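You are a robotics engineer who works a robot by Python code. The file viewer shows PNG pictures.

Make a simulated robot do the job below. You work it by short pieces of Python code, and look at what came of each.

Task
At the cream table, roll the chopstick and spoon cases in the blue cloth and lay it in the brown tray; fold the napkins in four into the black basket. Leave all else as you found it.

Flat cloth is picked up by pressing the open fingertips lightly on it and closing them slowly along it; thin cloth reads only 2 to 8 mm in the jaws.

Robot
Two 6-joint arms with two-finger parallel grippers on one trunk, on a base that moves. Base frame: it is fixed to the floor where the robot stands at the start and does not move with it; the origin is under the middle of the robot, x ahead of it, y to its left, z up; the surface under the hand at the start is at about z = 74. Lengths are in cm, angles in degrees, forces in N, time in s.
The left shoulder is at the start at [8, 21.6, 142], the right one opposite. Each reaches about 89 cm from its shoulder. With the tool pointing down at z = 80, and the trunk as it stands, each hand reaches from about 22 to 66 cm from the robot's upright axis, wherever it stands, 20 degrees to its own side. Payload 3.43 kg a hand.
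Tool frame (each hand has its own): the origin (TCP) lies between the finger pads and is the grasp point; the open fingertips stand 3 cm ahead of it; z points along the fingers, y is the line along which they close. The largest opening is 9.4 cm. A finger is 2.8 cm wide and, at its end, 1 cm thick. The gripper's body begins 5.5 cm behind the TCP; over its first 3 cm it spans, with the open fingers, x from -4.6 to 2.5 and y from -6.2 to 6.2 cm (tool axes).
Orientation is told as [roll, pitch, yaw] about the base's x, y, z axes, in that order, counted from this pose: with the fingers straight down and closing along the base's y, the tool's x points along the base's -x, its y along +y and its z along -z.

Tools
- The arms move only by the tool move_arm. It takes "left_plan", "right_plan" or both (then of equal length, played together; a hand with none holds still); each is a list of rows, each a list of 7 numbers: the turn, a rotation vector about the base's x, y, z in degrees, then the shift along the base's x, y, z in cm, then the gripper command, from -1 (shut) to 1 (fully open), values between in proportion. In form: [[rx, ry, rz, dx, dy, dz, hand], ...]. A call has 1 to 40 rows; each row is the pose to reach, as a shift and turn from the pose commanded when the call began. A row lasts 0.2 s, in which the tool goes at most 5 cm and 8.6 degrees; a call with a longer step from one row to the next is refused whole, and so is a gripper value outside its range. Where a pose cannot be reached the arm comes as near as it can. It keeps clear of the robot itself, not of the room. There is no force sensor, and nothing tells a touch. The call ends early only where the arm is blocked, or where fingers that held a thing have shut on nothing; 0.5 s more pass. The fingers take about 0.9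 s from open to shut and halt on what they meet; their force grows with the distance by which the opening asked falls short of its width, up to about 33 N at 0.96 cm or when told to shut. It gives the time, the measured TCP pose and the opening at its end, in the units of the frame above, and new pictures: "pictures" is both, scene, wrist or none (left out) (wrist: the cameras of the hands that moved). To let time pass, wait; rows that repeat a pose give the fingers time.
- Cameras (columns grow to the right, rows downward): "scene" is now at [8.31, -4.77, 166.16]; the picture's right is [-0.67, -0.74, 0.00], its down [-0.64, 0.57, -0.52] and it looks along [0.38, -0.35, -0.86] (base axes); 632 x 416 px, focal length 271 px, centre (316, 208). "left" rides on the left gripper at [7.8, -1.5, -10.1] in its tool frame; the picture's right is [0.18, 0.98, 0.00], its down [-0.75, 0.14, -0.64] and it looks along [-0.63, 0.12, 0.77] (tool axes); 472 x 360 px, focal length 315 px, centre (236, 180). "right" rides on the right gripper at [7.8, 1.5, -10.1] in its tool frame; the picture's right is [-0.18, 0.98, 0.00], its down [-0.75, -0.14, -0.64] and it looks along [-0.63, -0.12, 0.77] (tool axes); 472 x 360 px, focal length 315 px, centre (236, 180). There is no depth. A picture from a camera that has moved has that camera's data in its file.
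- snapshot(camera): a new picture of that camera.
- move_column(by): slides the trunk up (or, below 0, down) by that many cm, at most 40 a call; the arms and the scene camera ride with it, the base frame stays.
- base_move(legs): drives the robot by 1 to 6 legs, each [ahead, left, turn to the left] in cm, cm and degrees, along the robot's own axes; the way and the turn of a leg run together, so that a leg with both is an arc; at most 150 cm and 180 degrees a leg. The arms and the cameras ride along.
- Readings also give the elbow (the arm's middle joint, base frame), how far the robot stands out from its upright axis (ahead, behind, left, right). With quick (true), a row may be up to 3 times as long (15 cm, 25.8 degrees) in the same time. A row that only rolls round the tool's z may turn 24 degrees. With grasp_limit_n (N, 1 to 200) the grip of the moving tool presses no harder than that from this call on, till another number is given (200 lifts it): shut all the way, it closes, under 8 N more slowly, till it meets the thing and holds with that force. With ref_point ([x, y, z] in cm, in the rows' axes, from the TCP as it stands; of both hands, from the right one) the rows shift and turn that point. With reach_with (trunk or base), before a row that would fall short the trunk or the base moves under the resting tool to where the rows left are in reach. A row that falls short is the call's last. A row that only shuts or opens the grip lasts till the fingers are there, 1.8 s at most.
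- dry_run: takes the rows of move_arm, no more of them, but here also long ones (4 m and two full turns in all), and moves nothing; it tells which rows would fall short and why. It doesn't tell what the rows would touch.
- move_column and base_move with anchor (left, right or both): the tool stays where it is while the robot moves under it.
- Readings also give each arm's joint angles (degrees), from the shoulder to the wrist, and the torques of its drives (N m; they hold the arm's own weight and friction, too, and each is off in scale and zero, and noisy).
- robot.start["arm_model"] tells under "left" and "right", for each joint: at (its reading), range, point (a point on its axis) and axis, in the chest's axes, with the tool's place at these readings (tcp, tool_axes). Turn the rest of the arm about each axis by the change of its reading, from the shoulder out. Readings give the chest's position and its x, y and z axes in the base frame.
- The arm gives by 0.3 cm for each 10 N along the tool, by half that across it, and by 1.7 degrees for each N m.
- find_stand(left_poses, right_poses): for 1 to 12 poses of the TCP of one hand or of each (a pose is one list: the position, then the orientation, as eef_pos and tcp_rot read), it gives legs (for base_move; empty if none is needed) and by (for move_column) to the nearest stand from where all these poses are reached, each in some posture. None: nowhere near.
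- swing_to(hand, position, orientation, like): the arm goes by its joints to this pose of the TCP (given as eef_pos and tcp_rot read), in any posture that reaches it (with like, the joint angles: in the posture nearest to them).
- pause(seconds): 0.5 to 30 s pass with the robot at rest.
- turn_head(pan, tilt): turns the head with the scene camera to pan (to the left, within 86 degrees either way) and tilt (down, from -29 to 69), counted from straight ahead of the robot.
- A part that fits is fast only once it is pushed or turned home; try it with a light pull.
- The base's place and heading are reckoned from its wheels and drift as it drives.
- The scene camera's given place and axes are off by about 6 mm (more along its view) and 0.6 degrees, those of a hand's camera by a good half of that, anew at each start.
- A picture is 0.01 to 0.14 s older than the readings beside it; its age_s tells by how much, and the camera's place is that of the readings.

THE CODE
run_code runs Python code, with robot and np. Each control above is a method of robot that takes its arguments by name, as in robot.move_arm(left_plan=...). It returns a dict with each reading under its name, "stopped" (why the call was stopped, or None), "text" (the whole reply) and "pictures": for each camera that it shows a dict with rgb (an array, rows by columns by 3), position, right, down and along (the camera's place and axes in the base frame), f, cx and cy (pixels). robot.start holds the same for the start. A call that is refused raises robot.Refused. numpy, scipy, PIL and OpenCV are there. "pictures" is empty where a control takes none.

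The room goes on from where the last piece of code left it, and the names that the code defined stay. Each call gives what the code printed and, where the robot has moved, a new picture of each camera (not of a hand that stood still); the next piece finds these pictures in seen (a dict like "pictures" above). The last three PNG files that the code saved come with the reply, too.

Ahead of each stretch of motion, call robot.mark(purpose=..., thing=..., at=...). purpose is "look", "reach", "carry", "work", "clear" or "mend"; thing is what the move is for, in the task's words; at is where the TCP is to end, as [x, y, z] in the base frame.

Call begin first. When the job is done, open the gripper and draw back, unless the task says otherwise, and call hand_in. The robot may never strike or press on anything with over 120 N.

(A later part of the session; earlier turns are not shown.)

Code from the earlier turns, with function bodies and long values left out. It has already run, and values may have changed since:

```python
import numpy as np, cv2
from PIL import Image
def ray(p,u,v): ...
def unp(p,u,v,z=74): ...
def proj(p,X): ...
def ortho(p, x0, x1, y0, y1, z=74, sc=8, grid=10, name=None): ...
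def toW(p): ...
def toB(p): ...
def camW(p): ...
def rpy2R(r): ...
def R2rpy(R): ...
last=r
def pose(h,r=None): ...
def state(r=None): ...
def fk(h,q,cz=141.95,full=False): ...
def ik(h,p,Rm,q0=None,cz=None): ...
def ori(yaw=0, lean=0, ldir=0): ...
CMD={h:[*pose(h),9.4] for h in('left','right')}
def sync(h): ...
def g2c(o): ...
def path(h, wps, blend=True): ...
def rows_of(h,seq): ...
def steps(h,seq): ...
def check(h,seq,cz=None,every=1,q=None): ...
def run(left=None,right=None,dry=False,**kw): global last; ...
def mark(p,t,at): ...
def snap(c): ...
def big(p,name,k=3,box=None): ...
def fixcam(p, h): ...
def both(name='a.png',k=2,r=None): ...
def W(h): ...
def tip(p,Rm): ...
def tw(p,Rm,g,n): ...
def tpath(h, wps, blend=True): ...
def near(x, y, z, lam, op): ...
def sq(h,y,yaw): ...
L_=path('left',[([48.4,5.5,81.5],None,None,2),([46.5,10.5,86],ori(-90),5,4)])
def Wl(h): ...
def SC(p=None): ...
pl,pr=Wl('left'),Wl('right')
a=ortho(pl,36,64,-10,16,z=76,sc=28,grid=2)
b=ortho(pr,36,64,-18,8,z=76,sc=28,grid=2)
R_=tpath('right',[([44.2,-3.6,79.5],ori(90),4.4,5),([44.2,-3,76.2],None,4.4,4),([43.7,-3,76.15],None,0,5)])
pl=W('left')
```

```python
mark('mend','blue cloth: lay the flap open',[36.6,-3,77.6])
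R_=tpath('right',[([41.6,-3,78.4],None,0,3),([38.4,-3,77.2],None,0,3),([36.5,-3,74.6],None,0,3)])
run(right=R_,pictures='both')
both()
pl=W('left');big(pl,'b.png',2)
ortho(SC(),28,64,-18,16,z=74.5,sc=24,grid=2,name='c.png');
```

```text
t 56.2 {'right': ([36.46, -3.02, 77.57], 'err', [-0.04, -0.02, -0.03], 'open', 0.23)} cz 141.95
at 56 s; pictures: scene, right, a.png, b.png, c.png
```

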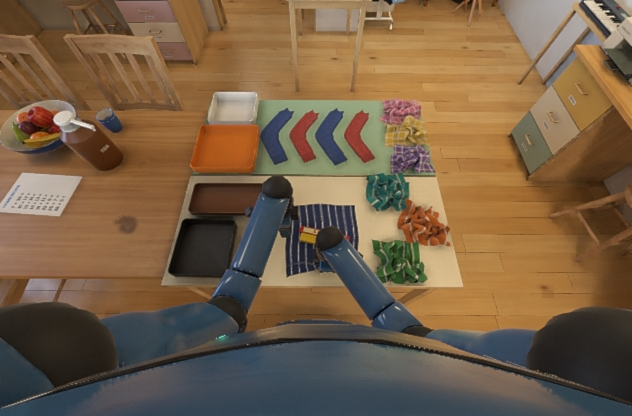

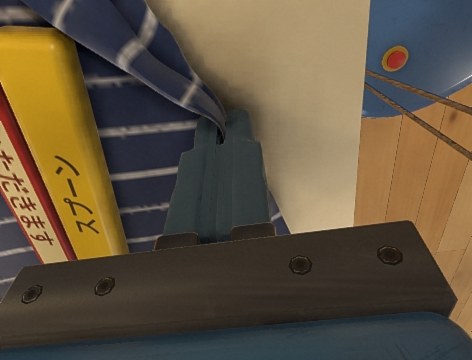

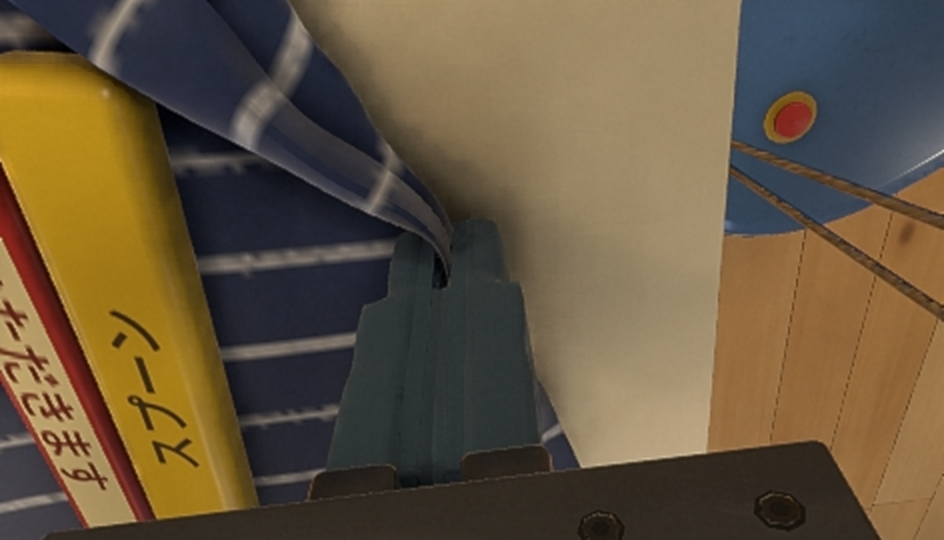

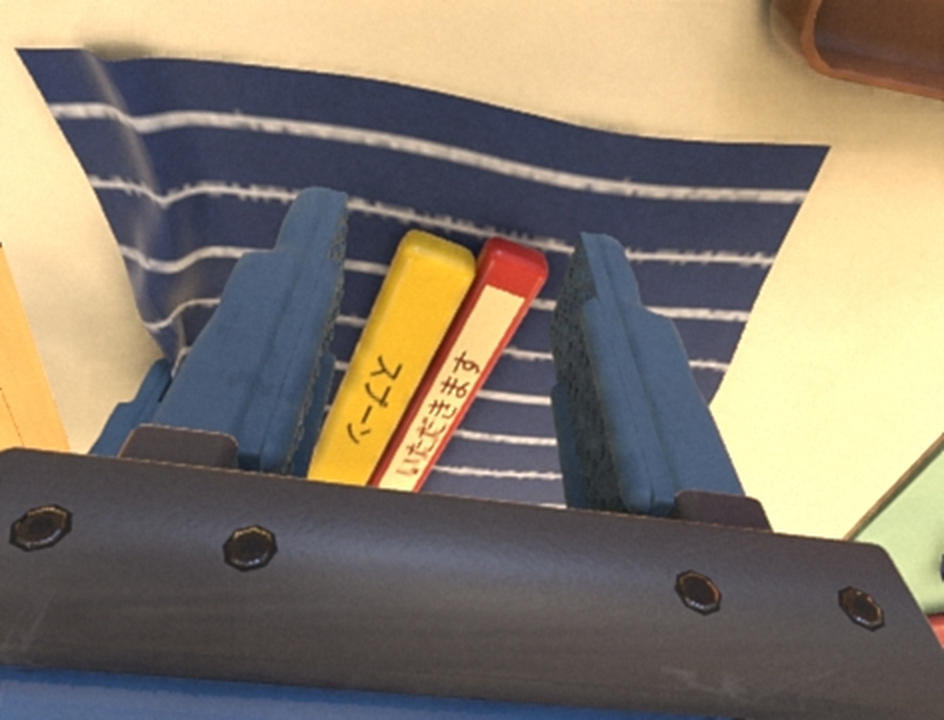

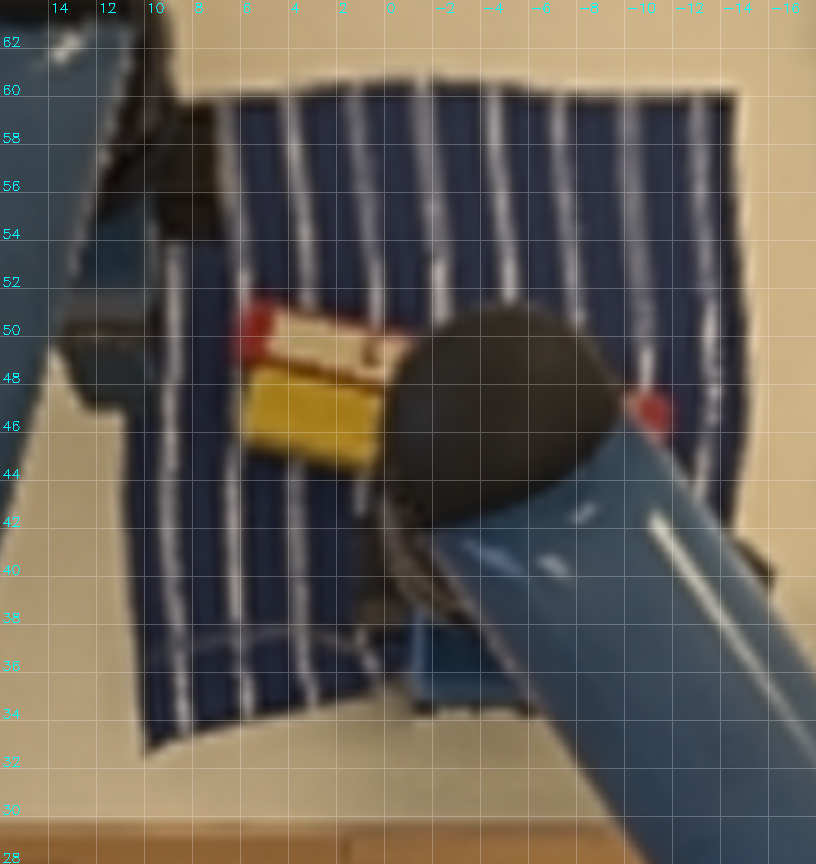

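```python
mark('mend','blue cloth: right corner',[39,-12,83])
R_=tpath('right',[([36.2,-3,74.6],None,3,3),([36.5,-4,78.5],None,4,3),([39.5,-12,80.5],None,5,4)])
run(right=R_,pictures='both')
both()
pr=Wl('right')
ortho(pr,28,56,-20,6,z=75,sc=28,grid=2,name='b.png');
ortho(SC(),28,64,-18,16,z=74.5,sc=24,grid=2,name='c.png');
```

```text
t 59.0 {'right': ([39.5, -12.09, 83.52], 'err', [-0.0, -0.09, 0.02], 'open', 5.02)} cz 141.95
at 59 s; pictures: scene, right, a.png, b.png, c.png
```

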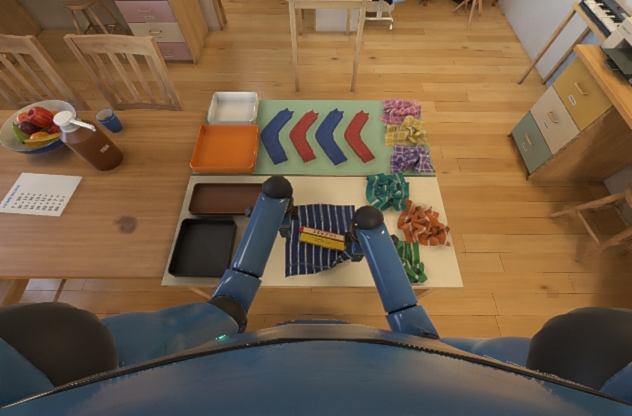

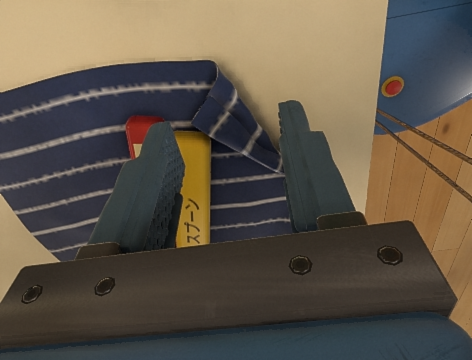

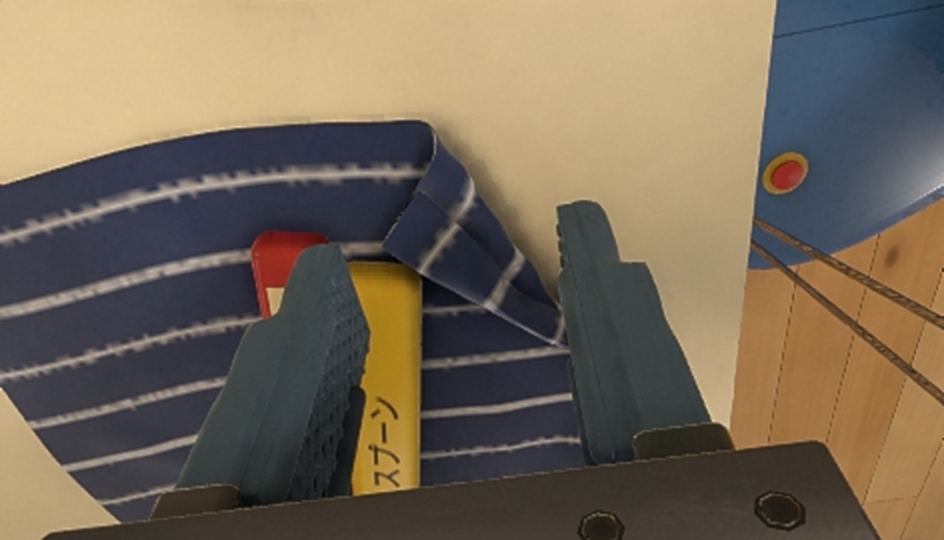

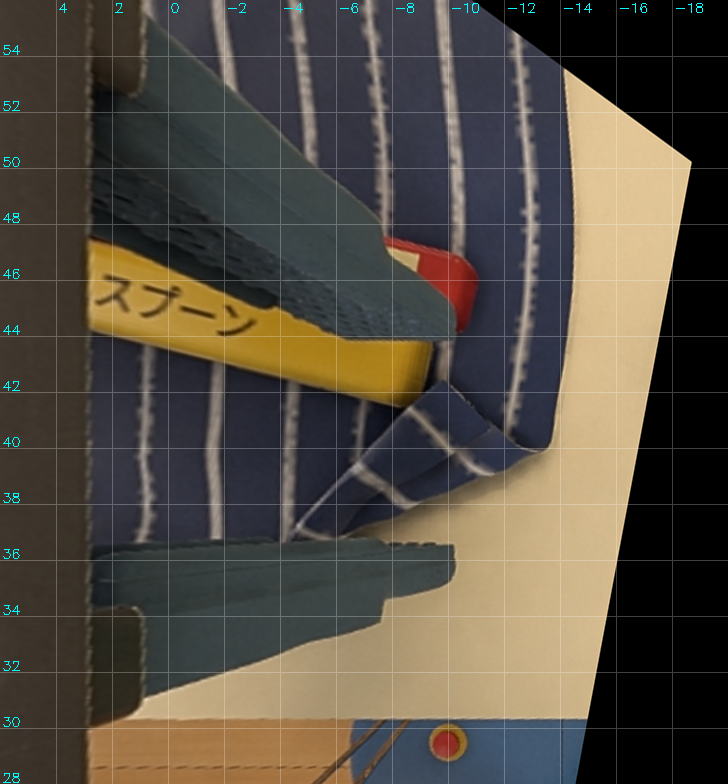

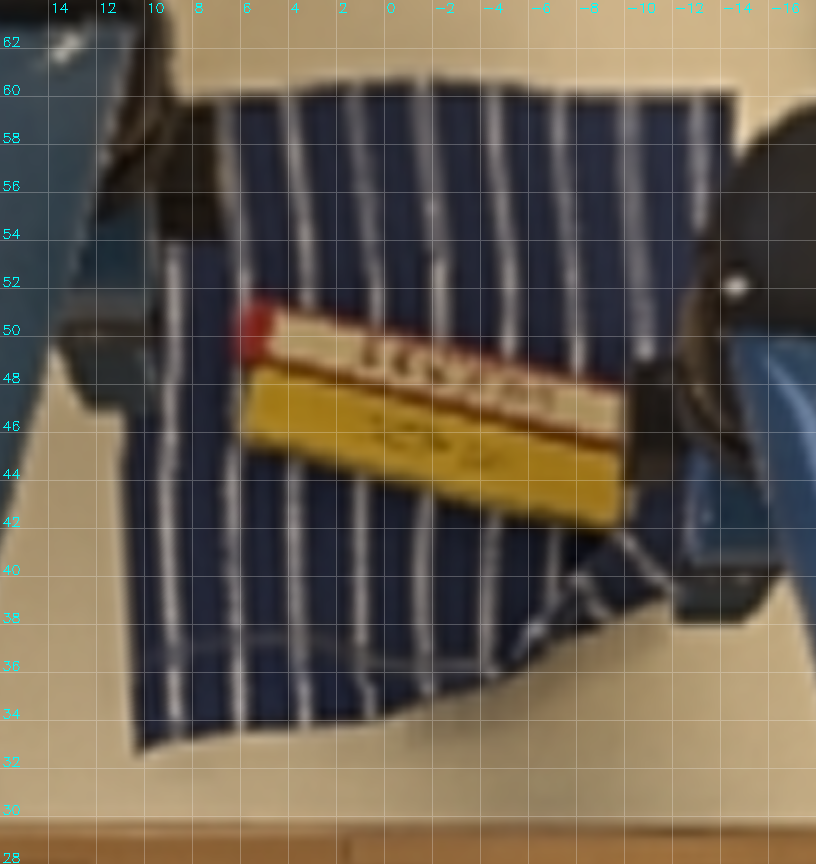

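```python
def yv(yaw): return np.array([-np.sin(np.radians(yaw)),np.cos(np.radians(yaw)),0])
mark('mend','blue cloth: right corner',[32.5,-13.5,77.5])
F=lambda x,y,z,yaw,op=4: np.array([x,y,z])+op/2*yv(yaw)
R_=tpath('right',[(F(40.2,-6.7,78,125),ori(125),4,5),(F(40.2,-6.6,74.6,125),None,4,3),(F(37.5,-9,74.5,120),ori(120),4,4),(F(33.6,-11.2,74.45,110),ori(110),4,5)])
check('right',R_)
run(right=R_,pictures='both')
both()
pl=W('left');big(pl,'b.png',2)
ortho(SC(),28,64,-18,16,z=74.5,sc=24,grid=2,name='c.png');
```

```text
right rows 17 max step (np.float64(1.47), np.float64(7.0)) unreachable [] q end [-22. -14.   0.  96.   0. -82. -88.]
t 62.9 {'right': ([31.66, -11.91, 77.48], 'err', [-0.06, -0.02, 0.03], 'open', 3.91)} cz 141.95
at 63 s; pictures: scene, right, a.png, b.png, c.png
```

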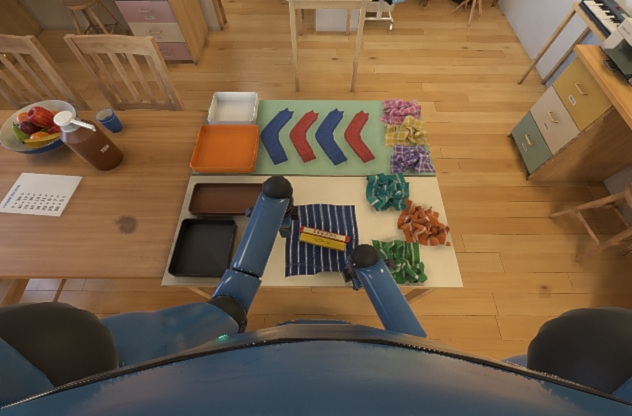

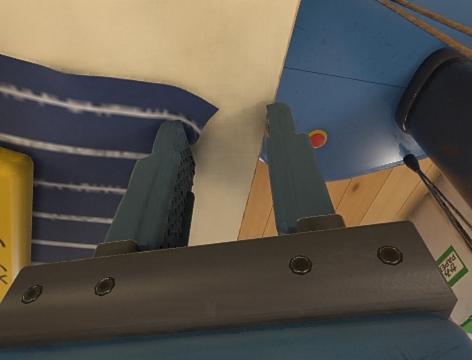

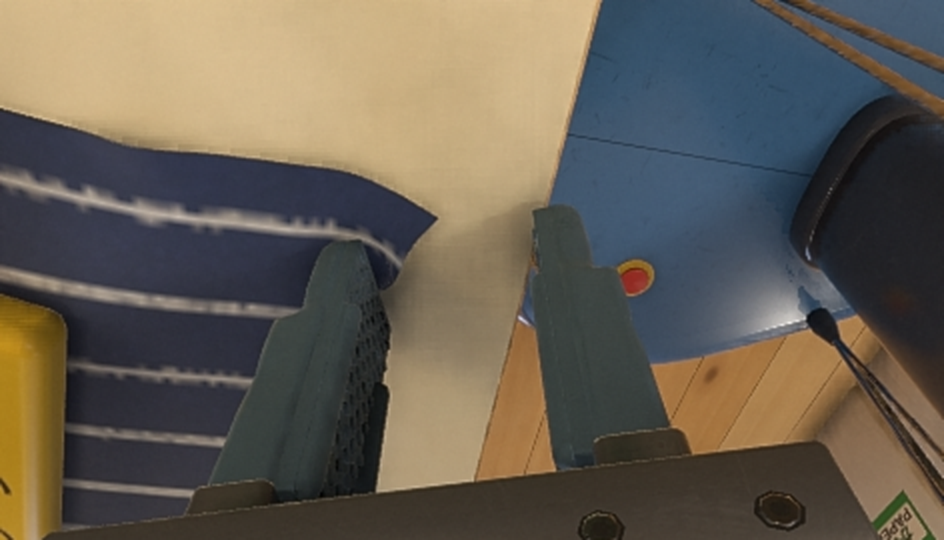

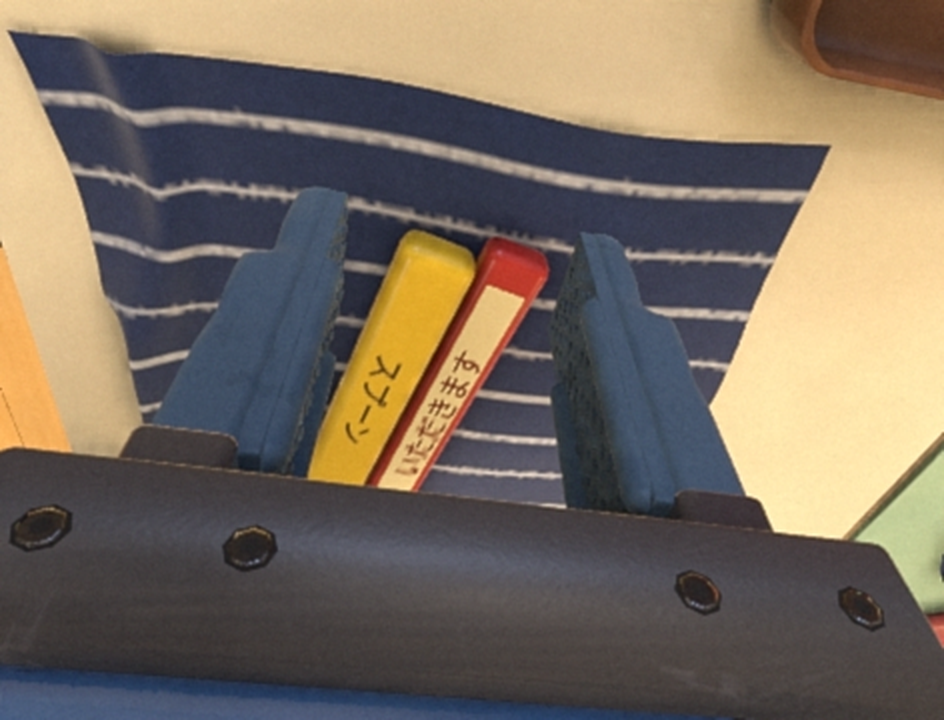

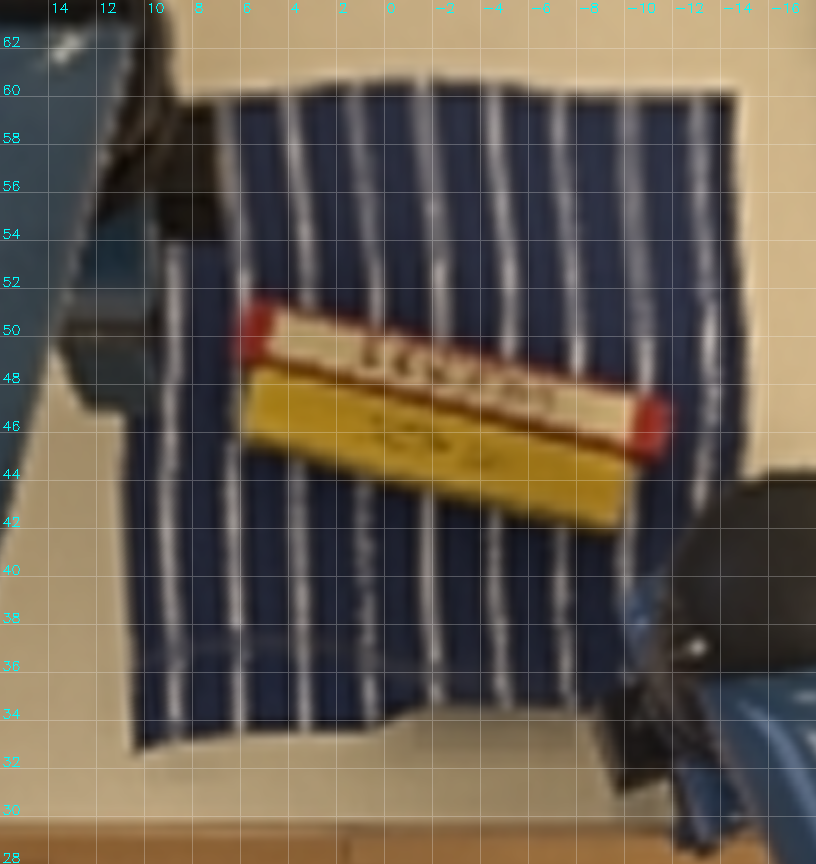

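```python
pl=W('left')
a=unp(pl,262,147,76);b=unp(pl,208,243,76)   # along the label's far edge
print(a,b,np.degrees(np.arctan2((a-b)[0],(a-b)[1])))
ortho(pl,38,56,-10,12,z=76,sc=36,grid=1,name='a.png');
mark('mend','chopstick and spoon cases',[46,-1.6,77.6])
L_=tpath('left',[([46.1,-0.8,79.5],ori(-102.5),7.6,6),([46.05,-1.6,74.65],None,7.6,5)])
R_=tpath('right',[([31.8,-12.2,77.5],ori(100),3.6,2),([33,-17,82],ori(28),3,9)])
check('left',L_);check('right',R_)
run(left=L_,right=R_,pictures='both')
both('b.png')
```

```text
[50.01666167  5.18938488 76.        ] [47.41372989 -7.09472442 76.        ] 11.963686281618681
left rows 11 max step (np.float64(2.79), np.float64(2.1)) unreachable [] q end [-31.  17.   0.  61.  -0. -78. -71.]
right rows 11 max step (np.float64(1.75), np.float64(8.0)) unreachable [] q end [-10. -16.   0. 112.   0. -96. -18.]
t 65.7 {'left': ([46.03, -1.65, 77.74], 'err', [-0.02, -0.05, 0.09], 'open', 7.64), 'right': ([32.94, -16.99, 85.03], 'err', [-0.06, 0.01, 0.03], 'open', 2.93)} cz 141.95
at 66 s; pictures: scene, right, left, a.png, b.png
```

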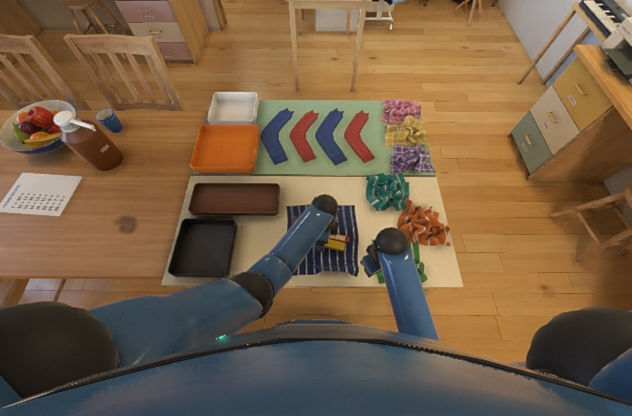

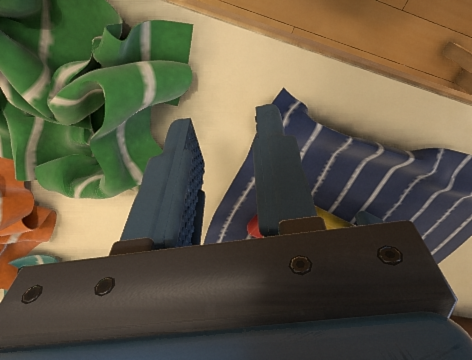

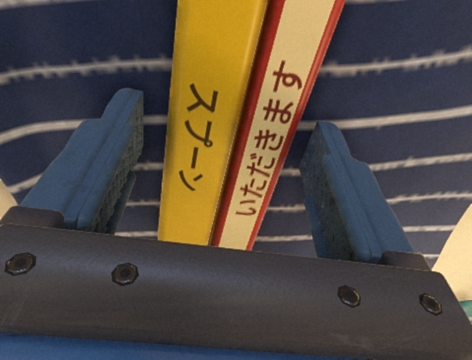

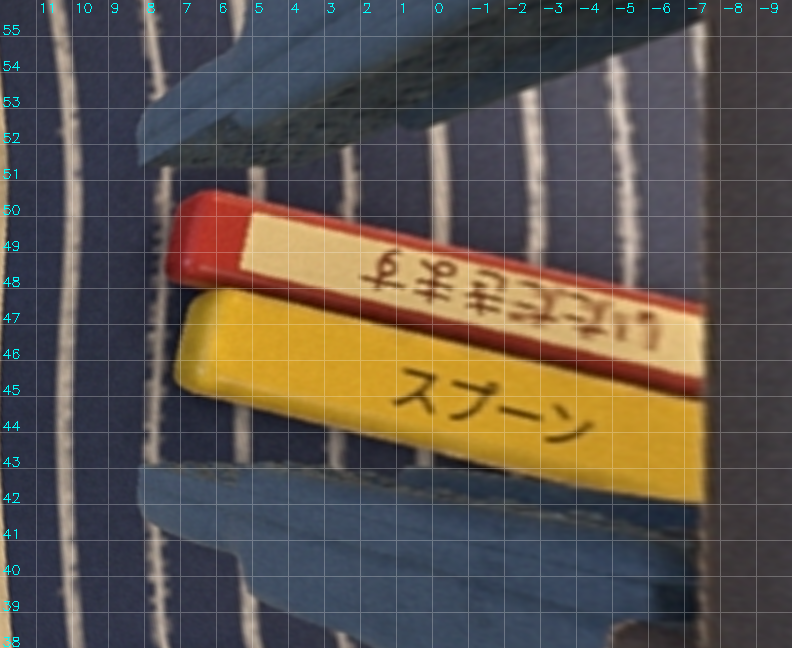

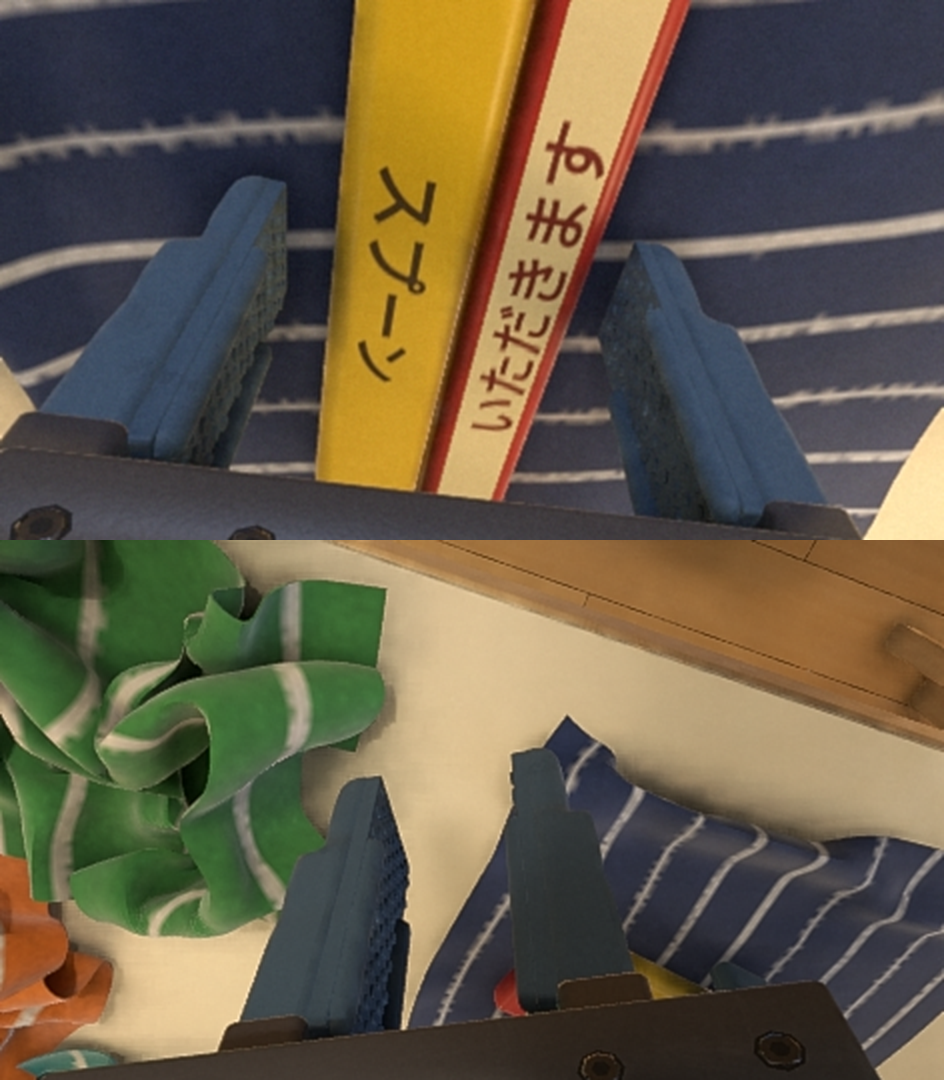

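```python
run(left=tpath('left',[([46.05,-1.6,74.66],None,4.6,1)]),grasp_limit_n=12)
L_=tpath('left',[([45.8,-1.6,75.5],ori(-101),None,2),([43.4,-1.5,75.5],ori(-90),None,3),([43.3,-1.5,74.7],None,None,2)])
run(left=L_)
run(left=tpath('left',[([43.3,-1.5,74.72],None,7.2,1)]),grasp_limit_n=200)
mark('reach','blue cloth near edge',[32.6,7.5,81])
L_=tpath('left',[([43.3,-1.3,77.6],None,7.2,2),([38,5.5,81],ori(-42),4.5,6),([32.8,7.7,78],ori(0),3,6)])
R_=tpath('right',[([33,-16.5,81.5],ori(20),3,6),([32.8,-10.8,78],ori(0),3,8)])
check('left',L_);check('right',R_)
run(left=L_,right=R_,pictures='both')
pl,pr=Wl('left'),Wl('right')
both()
a=ortho(pl,27,49,-4,18,z=74.2,sc=32,grid=1);b=ortho(pr,27,49,-20,2,z=74.2,sc=32,grid=1)
Image.fromarray(np.hstack([a,b])).save('b.png')
```

```text
t 71.5 {'left': ([46.05, -1.7, 77.75], 'err', [0.0, -0.1, 0.09], 'open', 5.55)} cz 141.95
t 73.2 {'left': ([43.27, -1.55, 77.77], 'err', [-0.03, -0.05, 0.07], 'open', 5.55)} cz 141.95
t 74.0 {'left': ([43.28, -1.56, 77.73], 'err', [-0.02, -0.06, 0.01], 'open', 7.26)} cz 141.95
left rows 14 max step (np.float64(1.98), np.float64(8.0)) unreachable [] q end [-29. -11.   0. 100.  -0. -89.  29.]
right rows 14 max step (np.float64(1.22), np.float64(2.5)) unreachable [] q end [-23. -13.   0. 102.   0. -89.  23.]
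t 77.5 {'left': ([32.74, 7.64, 81.0], 'err', [-0.06, -0.06, 0.0], 'open', 2.96), 'right': ([32.82, -10.77, 81.0], 'err', [0.02, 0.03, 0.0], 'open', 2.93)} cz 141.95
at 78 s; pictures: scene, right, left, a.png, b.png
```

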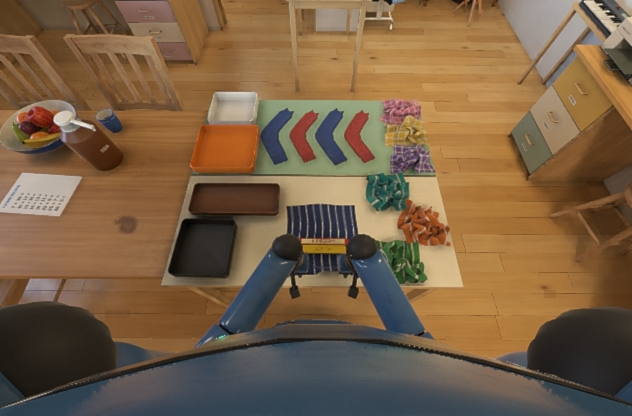

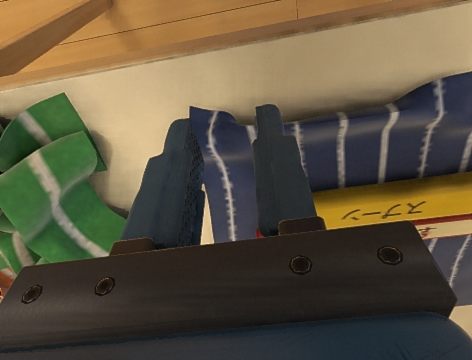

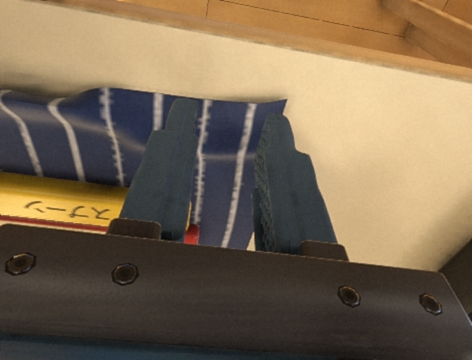

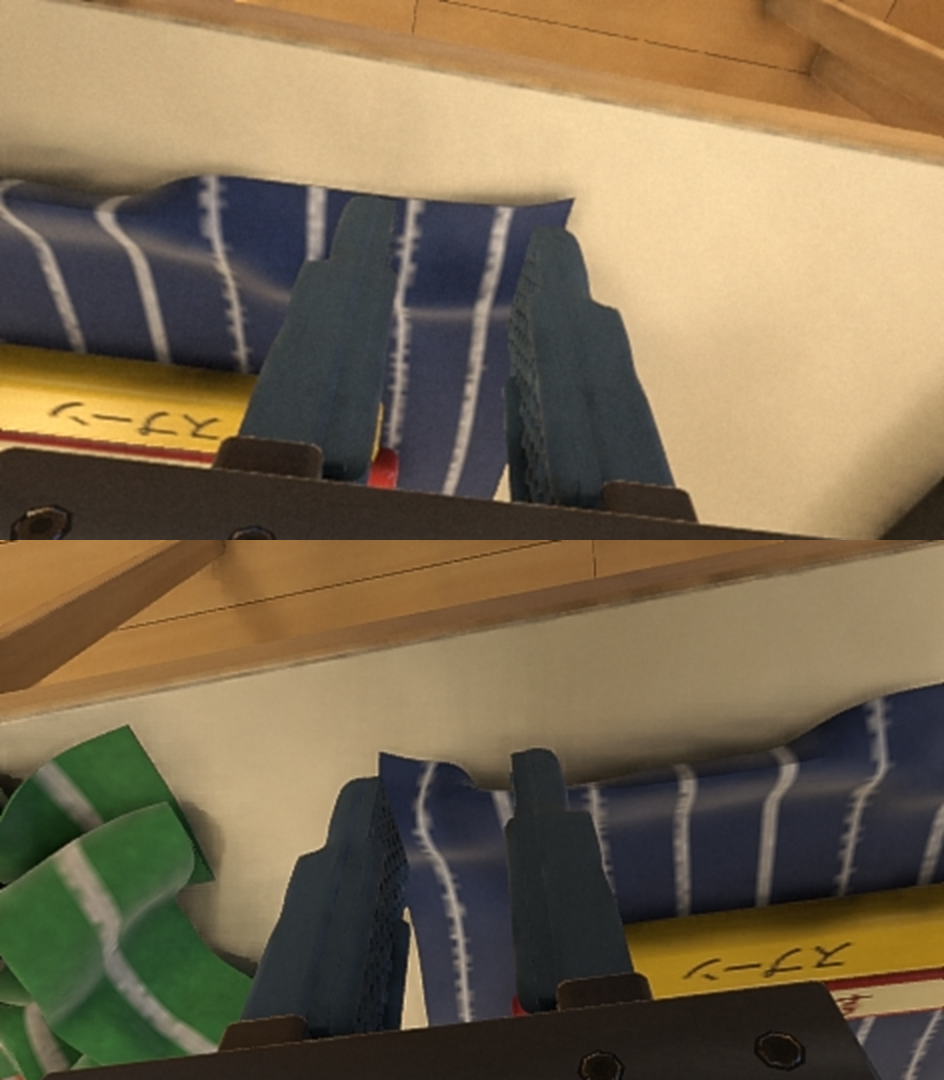

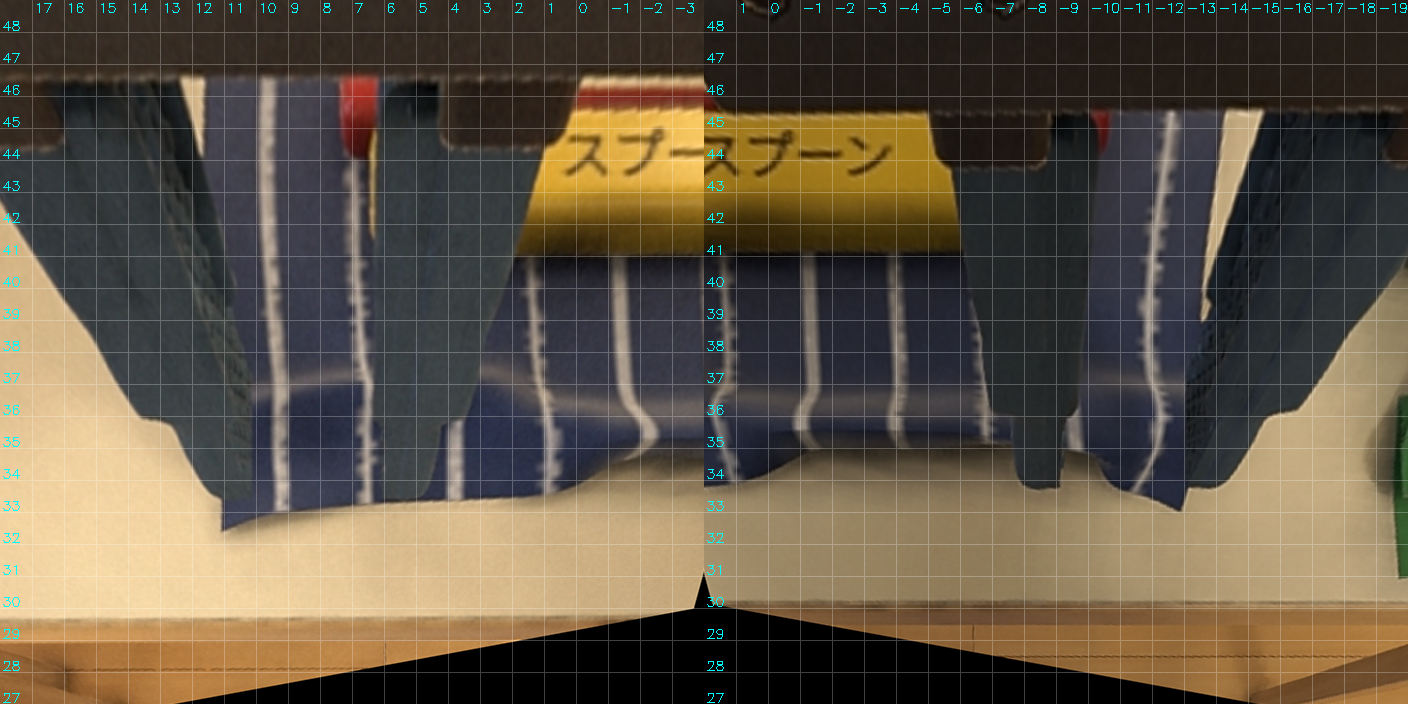

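```python
mark('work','blue cloth: pinch near edge',[33.3,7.3,77])
L_=tpath('left',[([33.3,8.4,75],None,2.9,3),([33.3,8.4,73.95],None,2.9,2)])
R_=tpath('right',[([33.9,-11.1,75],None,2.6,3),([33.9,-11.1,73.95],None,2.6,2)])
L_+=[(np.array([33.3,8.4-1.1*k/7,76.95]),ori(0),2.9*(1-k/7)) for k in range(1,8)]
R_+=[(np.array([33.9,-11.1+.9*k/7,76.95]),ori(0),2.6*(1-k/7)) for k in range(1,8)]
run(left=L_,right=R_,pictures='wrist')
print(last['left_joint torques'],last['right_joint torques'])
both()
```

```text
t 80.4 {'left': ([33.26, 7.21, 77.12], 'err', [-0.04, -0.09, 0.17], 'open', 0.19), 'right': ([33.95, -10.23, 77.17], 'err', [0.05, -0.03, 0.22], 'open', 0.27)} cz 141.95
[0.94, 5.1, -0.5, 6.34, 0.37, -0.15, 0.16] [-0.07, 2.64, 0.41, 6.9, 0.51, 0.14, -0.15]
at 80 s; pictures: scene, right, left, a.png
```

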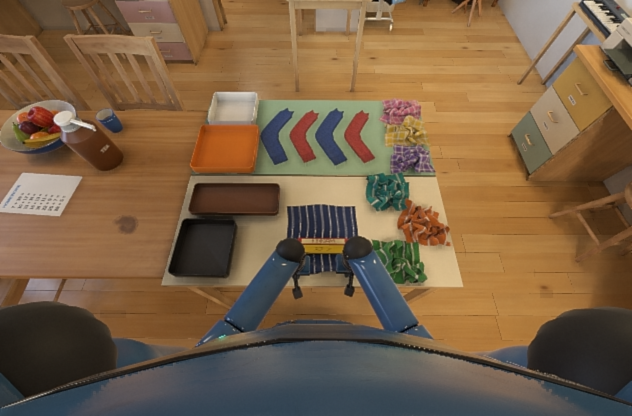

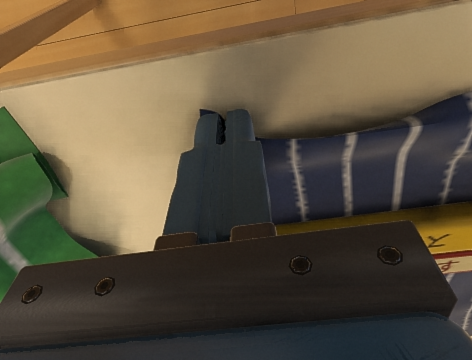

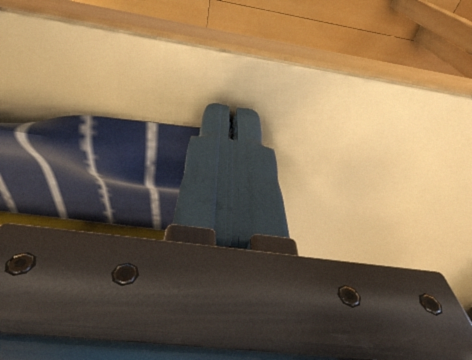

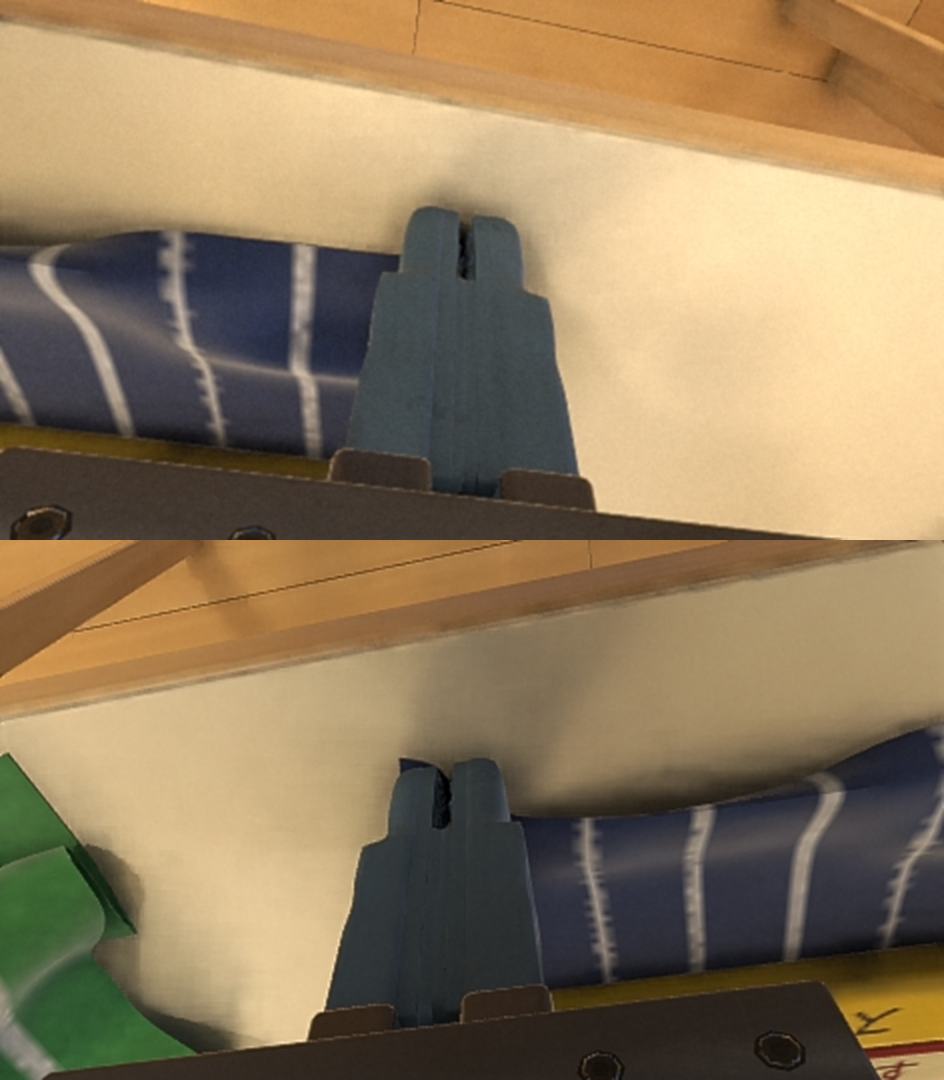

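```python
mark('work','blue cloth: first turn over the cases',[40.5,7.5,83.4])
L_=tpath('left',[([34.6,7.4,77.3],ori(0,5),0,3),([39.0,7.55,80.2],ori(0,20),0,4)])
R_=tpath('right',[([35.1,-10.3,77.1],ori(0,5),0,3),([39.3,-10.45,79.7],ori(0,20),0,4)])
run(left=L_,right=R_,pictures='both')
both()
big(camW(last['pictures']['scene']),'b.png',8,(260,190,390,300))
```

```text
t 82.4 {'left': ([39.96, 7.51, 83.09], 'err', [-0.07, -0.04, 0.07], 'open', 0.19), 'right': ([40.27, -10.45, 82.62], 'err', [-0.06, 0.0, 0.1], 'open', 0.23)} cz 141.95
at 82 s; pictures: scene, right, left, a.png, b.png
```

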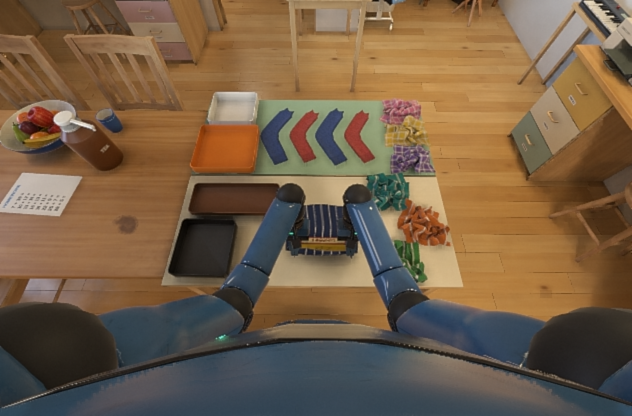

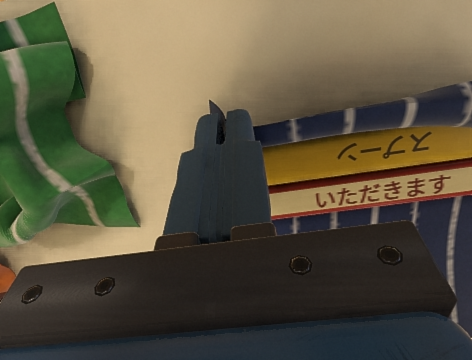

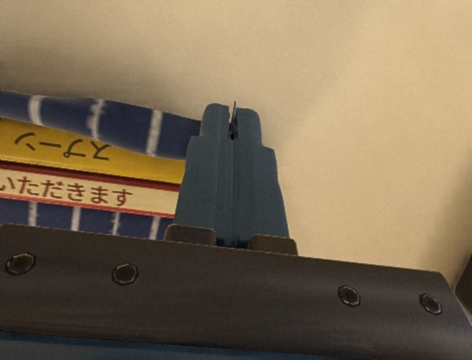

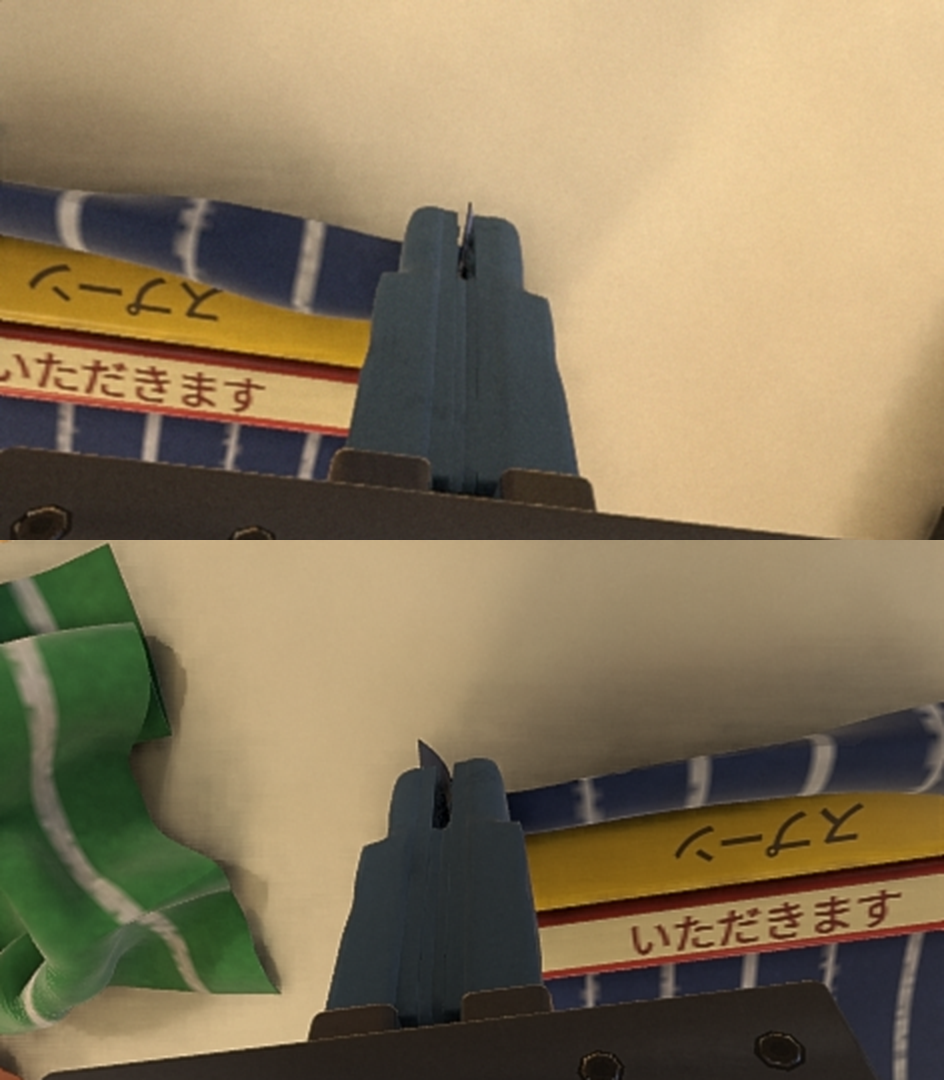

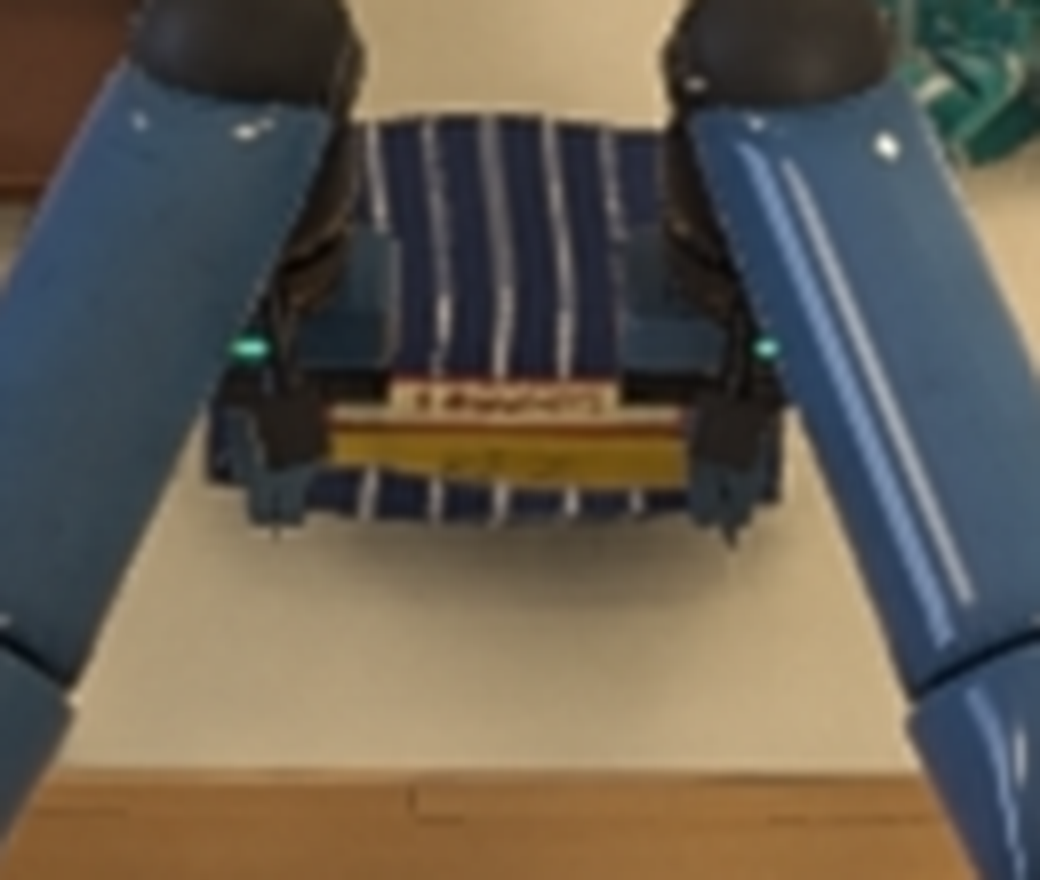

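```python
mark('work','blue cloth: first turn over the cases',[47,7.7,79.5])
L_=tpath('left',[([42.6,7.65,79.6],ori(0,33),0,3),([45.0,7.7,77.3],ori(0,43),0,3)])
R_=tpath('right',[([42.3,-10.55,79.2],ori(0,33),0,3),([44.5,-10.6,77.3],ori(0,43),0,3)])
check('left',L_);check('right',R_)
run(left=L_,right=R_,dry=True)
```

```text
left rows 6 max step (np.float64(1.56), np.float64(4.3)) unreachable [(4, np.float64(1.4)), (5, np.float64(3.4))] q end [-15.  43.   0.  12.  10. -94.  12.]
right rows 6 max step (np.float64(1.31), np.float64(4.3)) unreachable [(4, np.float64(0.8)), (5, np.float64(2.7))] q end [-12.  43.   0.  12.   8. -95.  10.]
left hand would fall short: row 5, 6 (row 5: the arm is stretched; short by 0.9 cm and 2.0 degrees; no clear posture reaches the last pose from here; it does with the base 20.0 cm ahead and 0.0 to the left; it does with the tool turned by [-6.0, -29.0, 0.0] degrees about the base axes; with reach_with the robot looks for a place from which the rows are in reach)
right hand would fall short: row 5, 6 (row 5: the arm is stretched; short by 0.6 cm and 2.0 degrees; the last pose is in reach with the trunk moved by -5.0 cm; with reach_with the robot looks for a place from which the rows are in reach)
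at 82 s; pictures: scene
```

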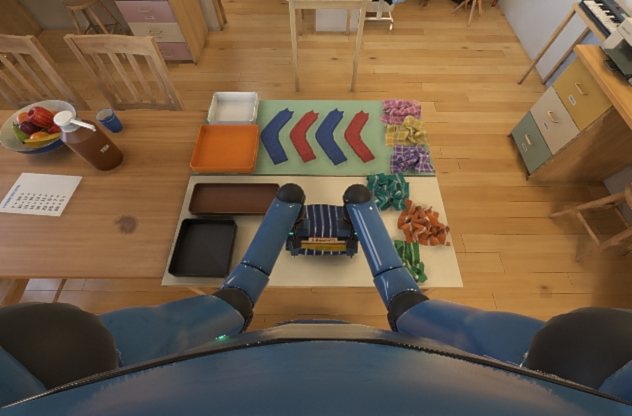

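```python
for cz in (137,135,133):
    print(cz)
    for t,l in (([45,7.7,77.3],43),([45,7.7,77.3],38),([48,7.7,77.5],38),([48,7.7,79],25),([60.5,8,74],0),([60.5,8,74],10),([60.5,-11,74],15)):
        h='left' if t[1]>0 else 'right'
        q,e=ik(h,tip(t,ori(0,l)),ori(0,l),cz=cz); print('  ',t,l,np.round(q),round(e,2))
```

```text
137
   [45, 7.7, 77.3] 43 [ -15.   46.    0.   12.   10. -100.   13.] 0.82
   [45, 7.7, 77.3] 38 [ -15.   37.    0.   32.   10. -106.   15.] 0.0
   [48, 7.7, 77.5] 38 [-14.  48.   0.  12.   9. -97.  13.] 0.98
   [48, 7.7, 79] 25 [ -16.   29.    0.   56.    7. -109.   16.] 0.0
   [60.5, 8, 74] 0 [-14.  38.   0.  35.  -0. -72.  14.] 0.0
   [60.5, 8, 74] 10 [-13.  50.   0.  12.   2. -70.  13.] 1.84
   [60.5, -11, 74] 15 [-10.  50.   0.  12.   3. -74.   9.] 2.97
135
   [45, 7.7, 77.3] 43 [ -15.   43.    0.   21.   10. -107.   14.] 0.0
   [45, 7.7, 77.3] 38 [ -15.   34.    0.   42.   10. -113.   16.] 0.0
   [48, 7.7, 77.5] 38 [-14.  49.   0.  12.   9. -99.  13.] 0.03
   [48, 7.7, 79] 25 [ -16.   28.    0.   61.    7. -113.   17.] 0.0
   [60.5, 8, 74] 0 [-14.  35.   0.  43.  -0. -78.  14.] 0.0
   [60.5, 8, 74] 10 [-13.  51.   0.  12.   2. -72.  13.] 0.89
   [60.5, -11, 74] 15 [-10.  51.   0.  12.   3. -76.   9.] 2.03
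133
   [45, 7.7, 77.3] 43 [ -15.   39.    0.   35.   11. -115.   16.] 0.11
   [45, 7.7, 77.3] 38 [ -15.   35.    0.   44.   10. -115.   16.] 0.86
   [48, 7.7, 77.5] 38 [ -14.   41.    0.   33.    9. -111.   15.] 0.0
   [48, 7.7, 79] 25 [ -16.   28.    0.   63.    7. -115.   17.] 0.7
   [60.5, 8, 74] 0 [-14.  34.   0.  50.  -0. -83.  14.] 0.0
   [60.5, 8, 74] 10 [-13.  51.   0.  15.   2. -76.  13.] 0.0
   [60.5, -11, 74] 15 [-10.  53.   0.  12.   3. -79.   9.] 1.14
at 82 s; pictures: none, as the robot has not moved
```

```python
def column(by,anchor='both'):
    global last
    last=robot.move_column(by=by,**({'anchor':anchor} if anchor else {}))
    print('column',last['chest position'],last['stopped'],[np.round(pose(h)[0]-CMD[h][0],2) for h in CMD])
    for h in CMD: sync(h)
column(-6)
L_=tpath('left',[([42.6,7.65,79.6],ori(0,30),0,3),([45.0,7.7,77.2],ori(0,39),0,3)])
R_=tpath('right',[([42.3,-10.55,79.2],ori(0,30),0,3),([44.5,-10.6,77.2],ori(0,39),0,3)])
check('left',L_);check('right',R_)
run(left=L_,right=R_,pictures='both')
both()
big(camW(last['pictures']['scene']),'b.png',8,(255,190,395,310))
```

```text
column [8.42, -31.9, 137.89] None [array([-0.03, -0.05,  0.08]), array([-0.02,  0.  ,  0.06])]
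left rows 6 max step (np.float64(1.53), np.float64(3.3)) unreachable [(0, np.float64(0.2)), (1, np.float64(0.3))] q end [-15.  46.   0.  12.   9. -96.  13.]
right rows 6 max step (np.float64(1.27), np.float64(3.4)) unreachable [(0, np.float64(0.2)), (1, np.float64(0.4)), (2, np.float64(0.3))] q end [ -12.   36.    0.   31.    8. -106.   12.]
!!  time_s: 85.2
left_eef_pos: [51.96, -33.3, 82.41]
left_tcp_rot: [0.1, 26.7, -11.7]
left_opening: 0.19
left_joint angles: [-17.6, 17.7, 0.0, 72.1, 8.6, -115.2, 19.6]
left_joint torques: [1.41, 13.71, -0.2, 6.75, 0.2, -0.63, 0.15]
left_elbow: [33.3, -19.6, 104.5]
right_eef_pos: [47.03, -50.78, 82.2]
right_tcp_rot: [0.0, 23.2, -11.7]
right_opening: 0.23
right_joint angles: [-14.8, 12.2, 0.0, 80.5, 6.3, -115.1, 16.2]
right_joint torques: [0.17, 10.9, 0.47, 8.68, 0.19, -0.52, -0.1]
right_elbow: [23.1, -54.1, 103.3]
right hand out of reach, approached as far as the arm can: row 2 (row 2: joint 5 at its end (1 is at the shoulder); short by 1.1 cm and 4.0 degrees)
left joints allow a turn about the tool's z of: [190.0, -150.0]
right joints allow a turn about the tool's z of: [150.0, -180.0]
trunk travel left (down, up): [-71.1, 12.9]
robot x, y, heading: [8.4, -32.11, -11.7]
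stands out: [58.0, 41.0, 37.0, 34.0]
chest position: [8.4, -31.9, 137.9]
chest axes: [[0.9789, -0.2044, 0.0001], [0.2044, 0.9789, 0.0], [-0.0001, 0.0, 1.0]]
head pan, tilt: [0.1, 62.1]
{'left': array([-3.97, -0.11,  2.88]), 'right': array([-4.72,  0.07,  2.67])}
Traceback (most recent call last):
  File "code34", line 11, in <module>
    run(left=L_,right=R_,pictures='both')
    ~~~^^^^^^^^^^^^^^^^^^^^^^^^^^^^^^^^^^
  File "code6", line 80, in run
    print('!! ',r['text']); print(err); raise RuntimeError('stopped or short')
                                        ^^^^^^^^^^^^^^^^^^^^^^^^^^^^^^^^^^^^^^
RuntimeError: stopped or short
at 85 s; pictures: scene, right, left
```

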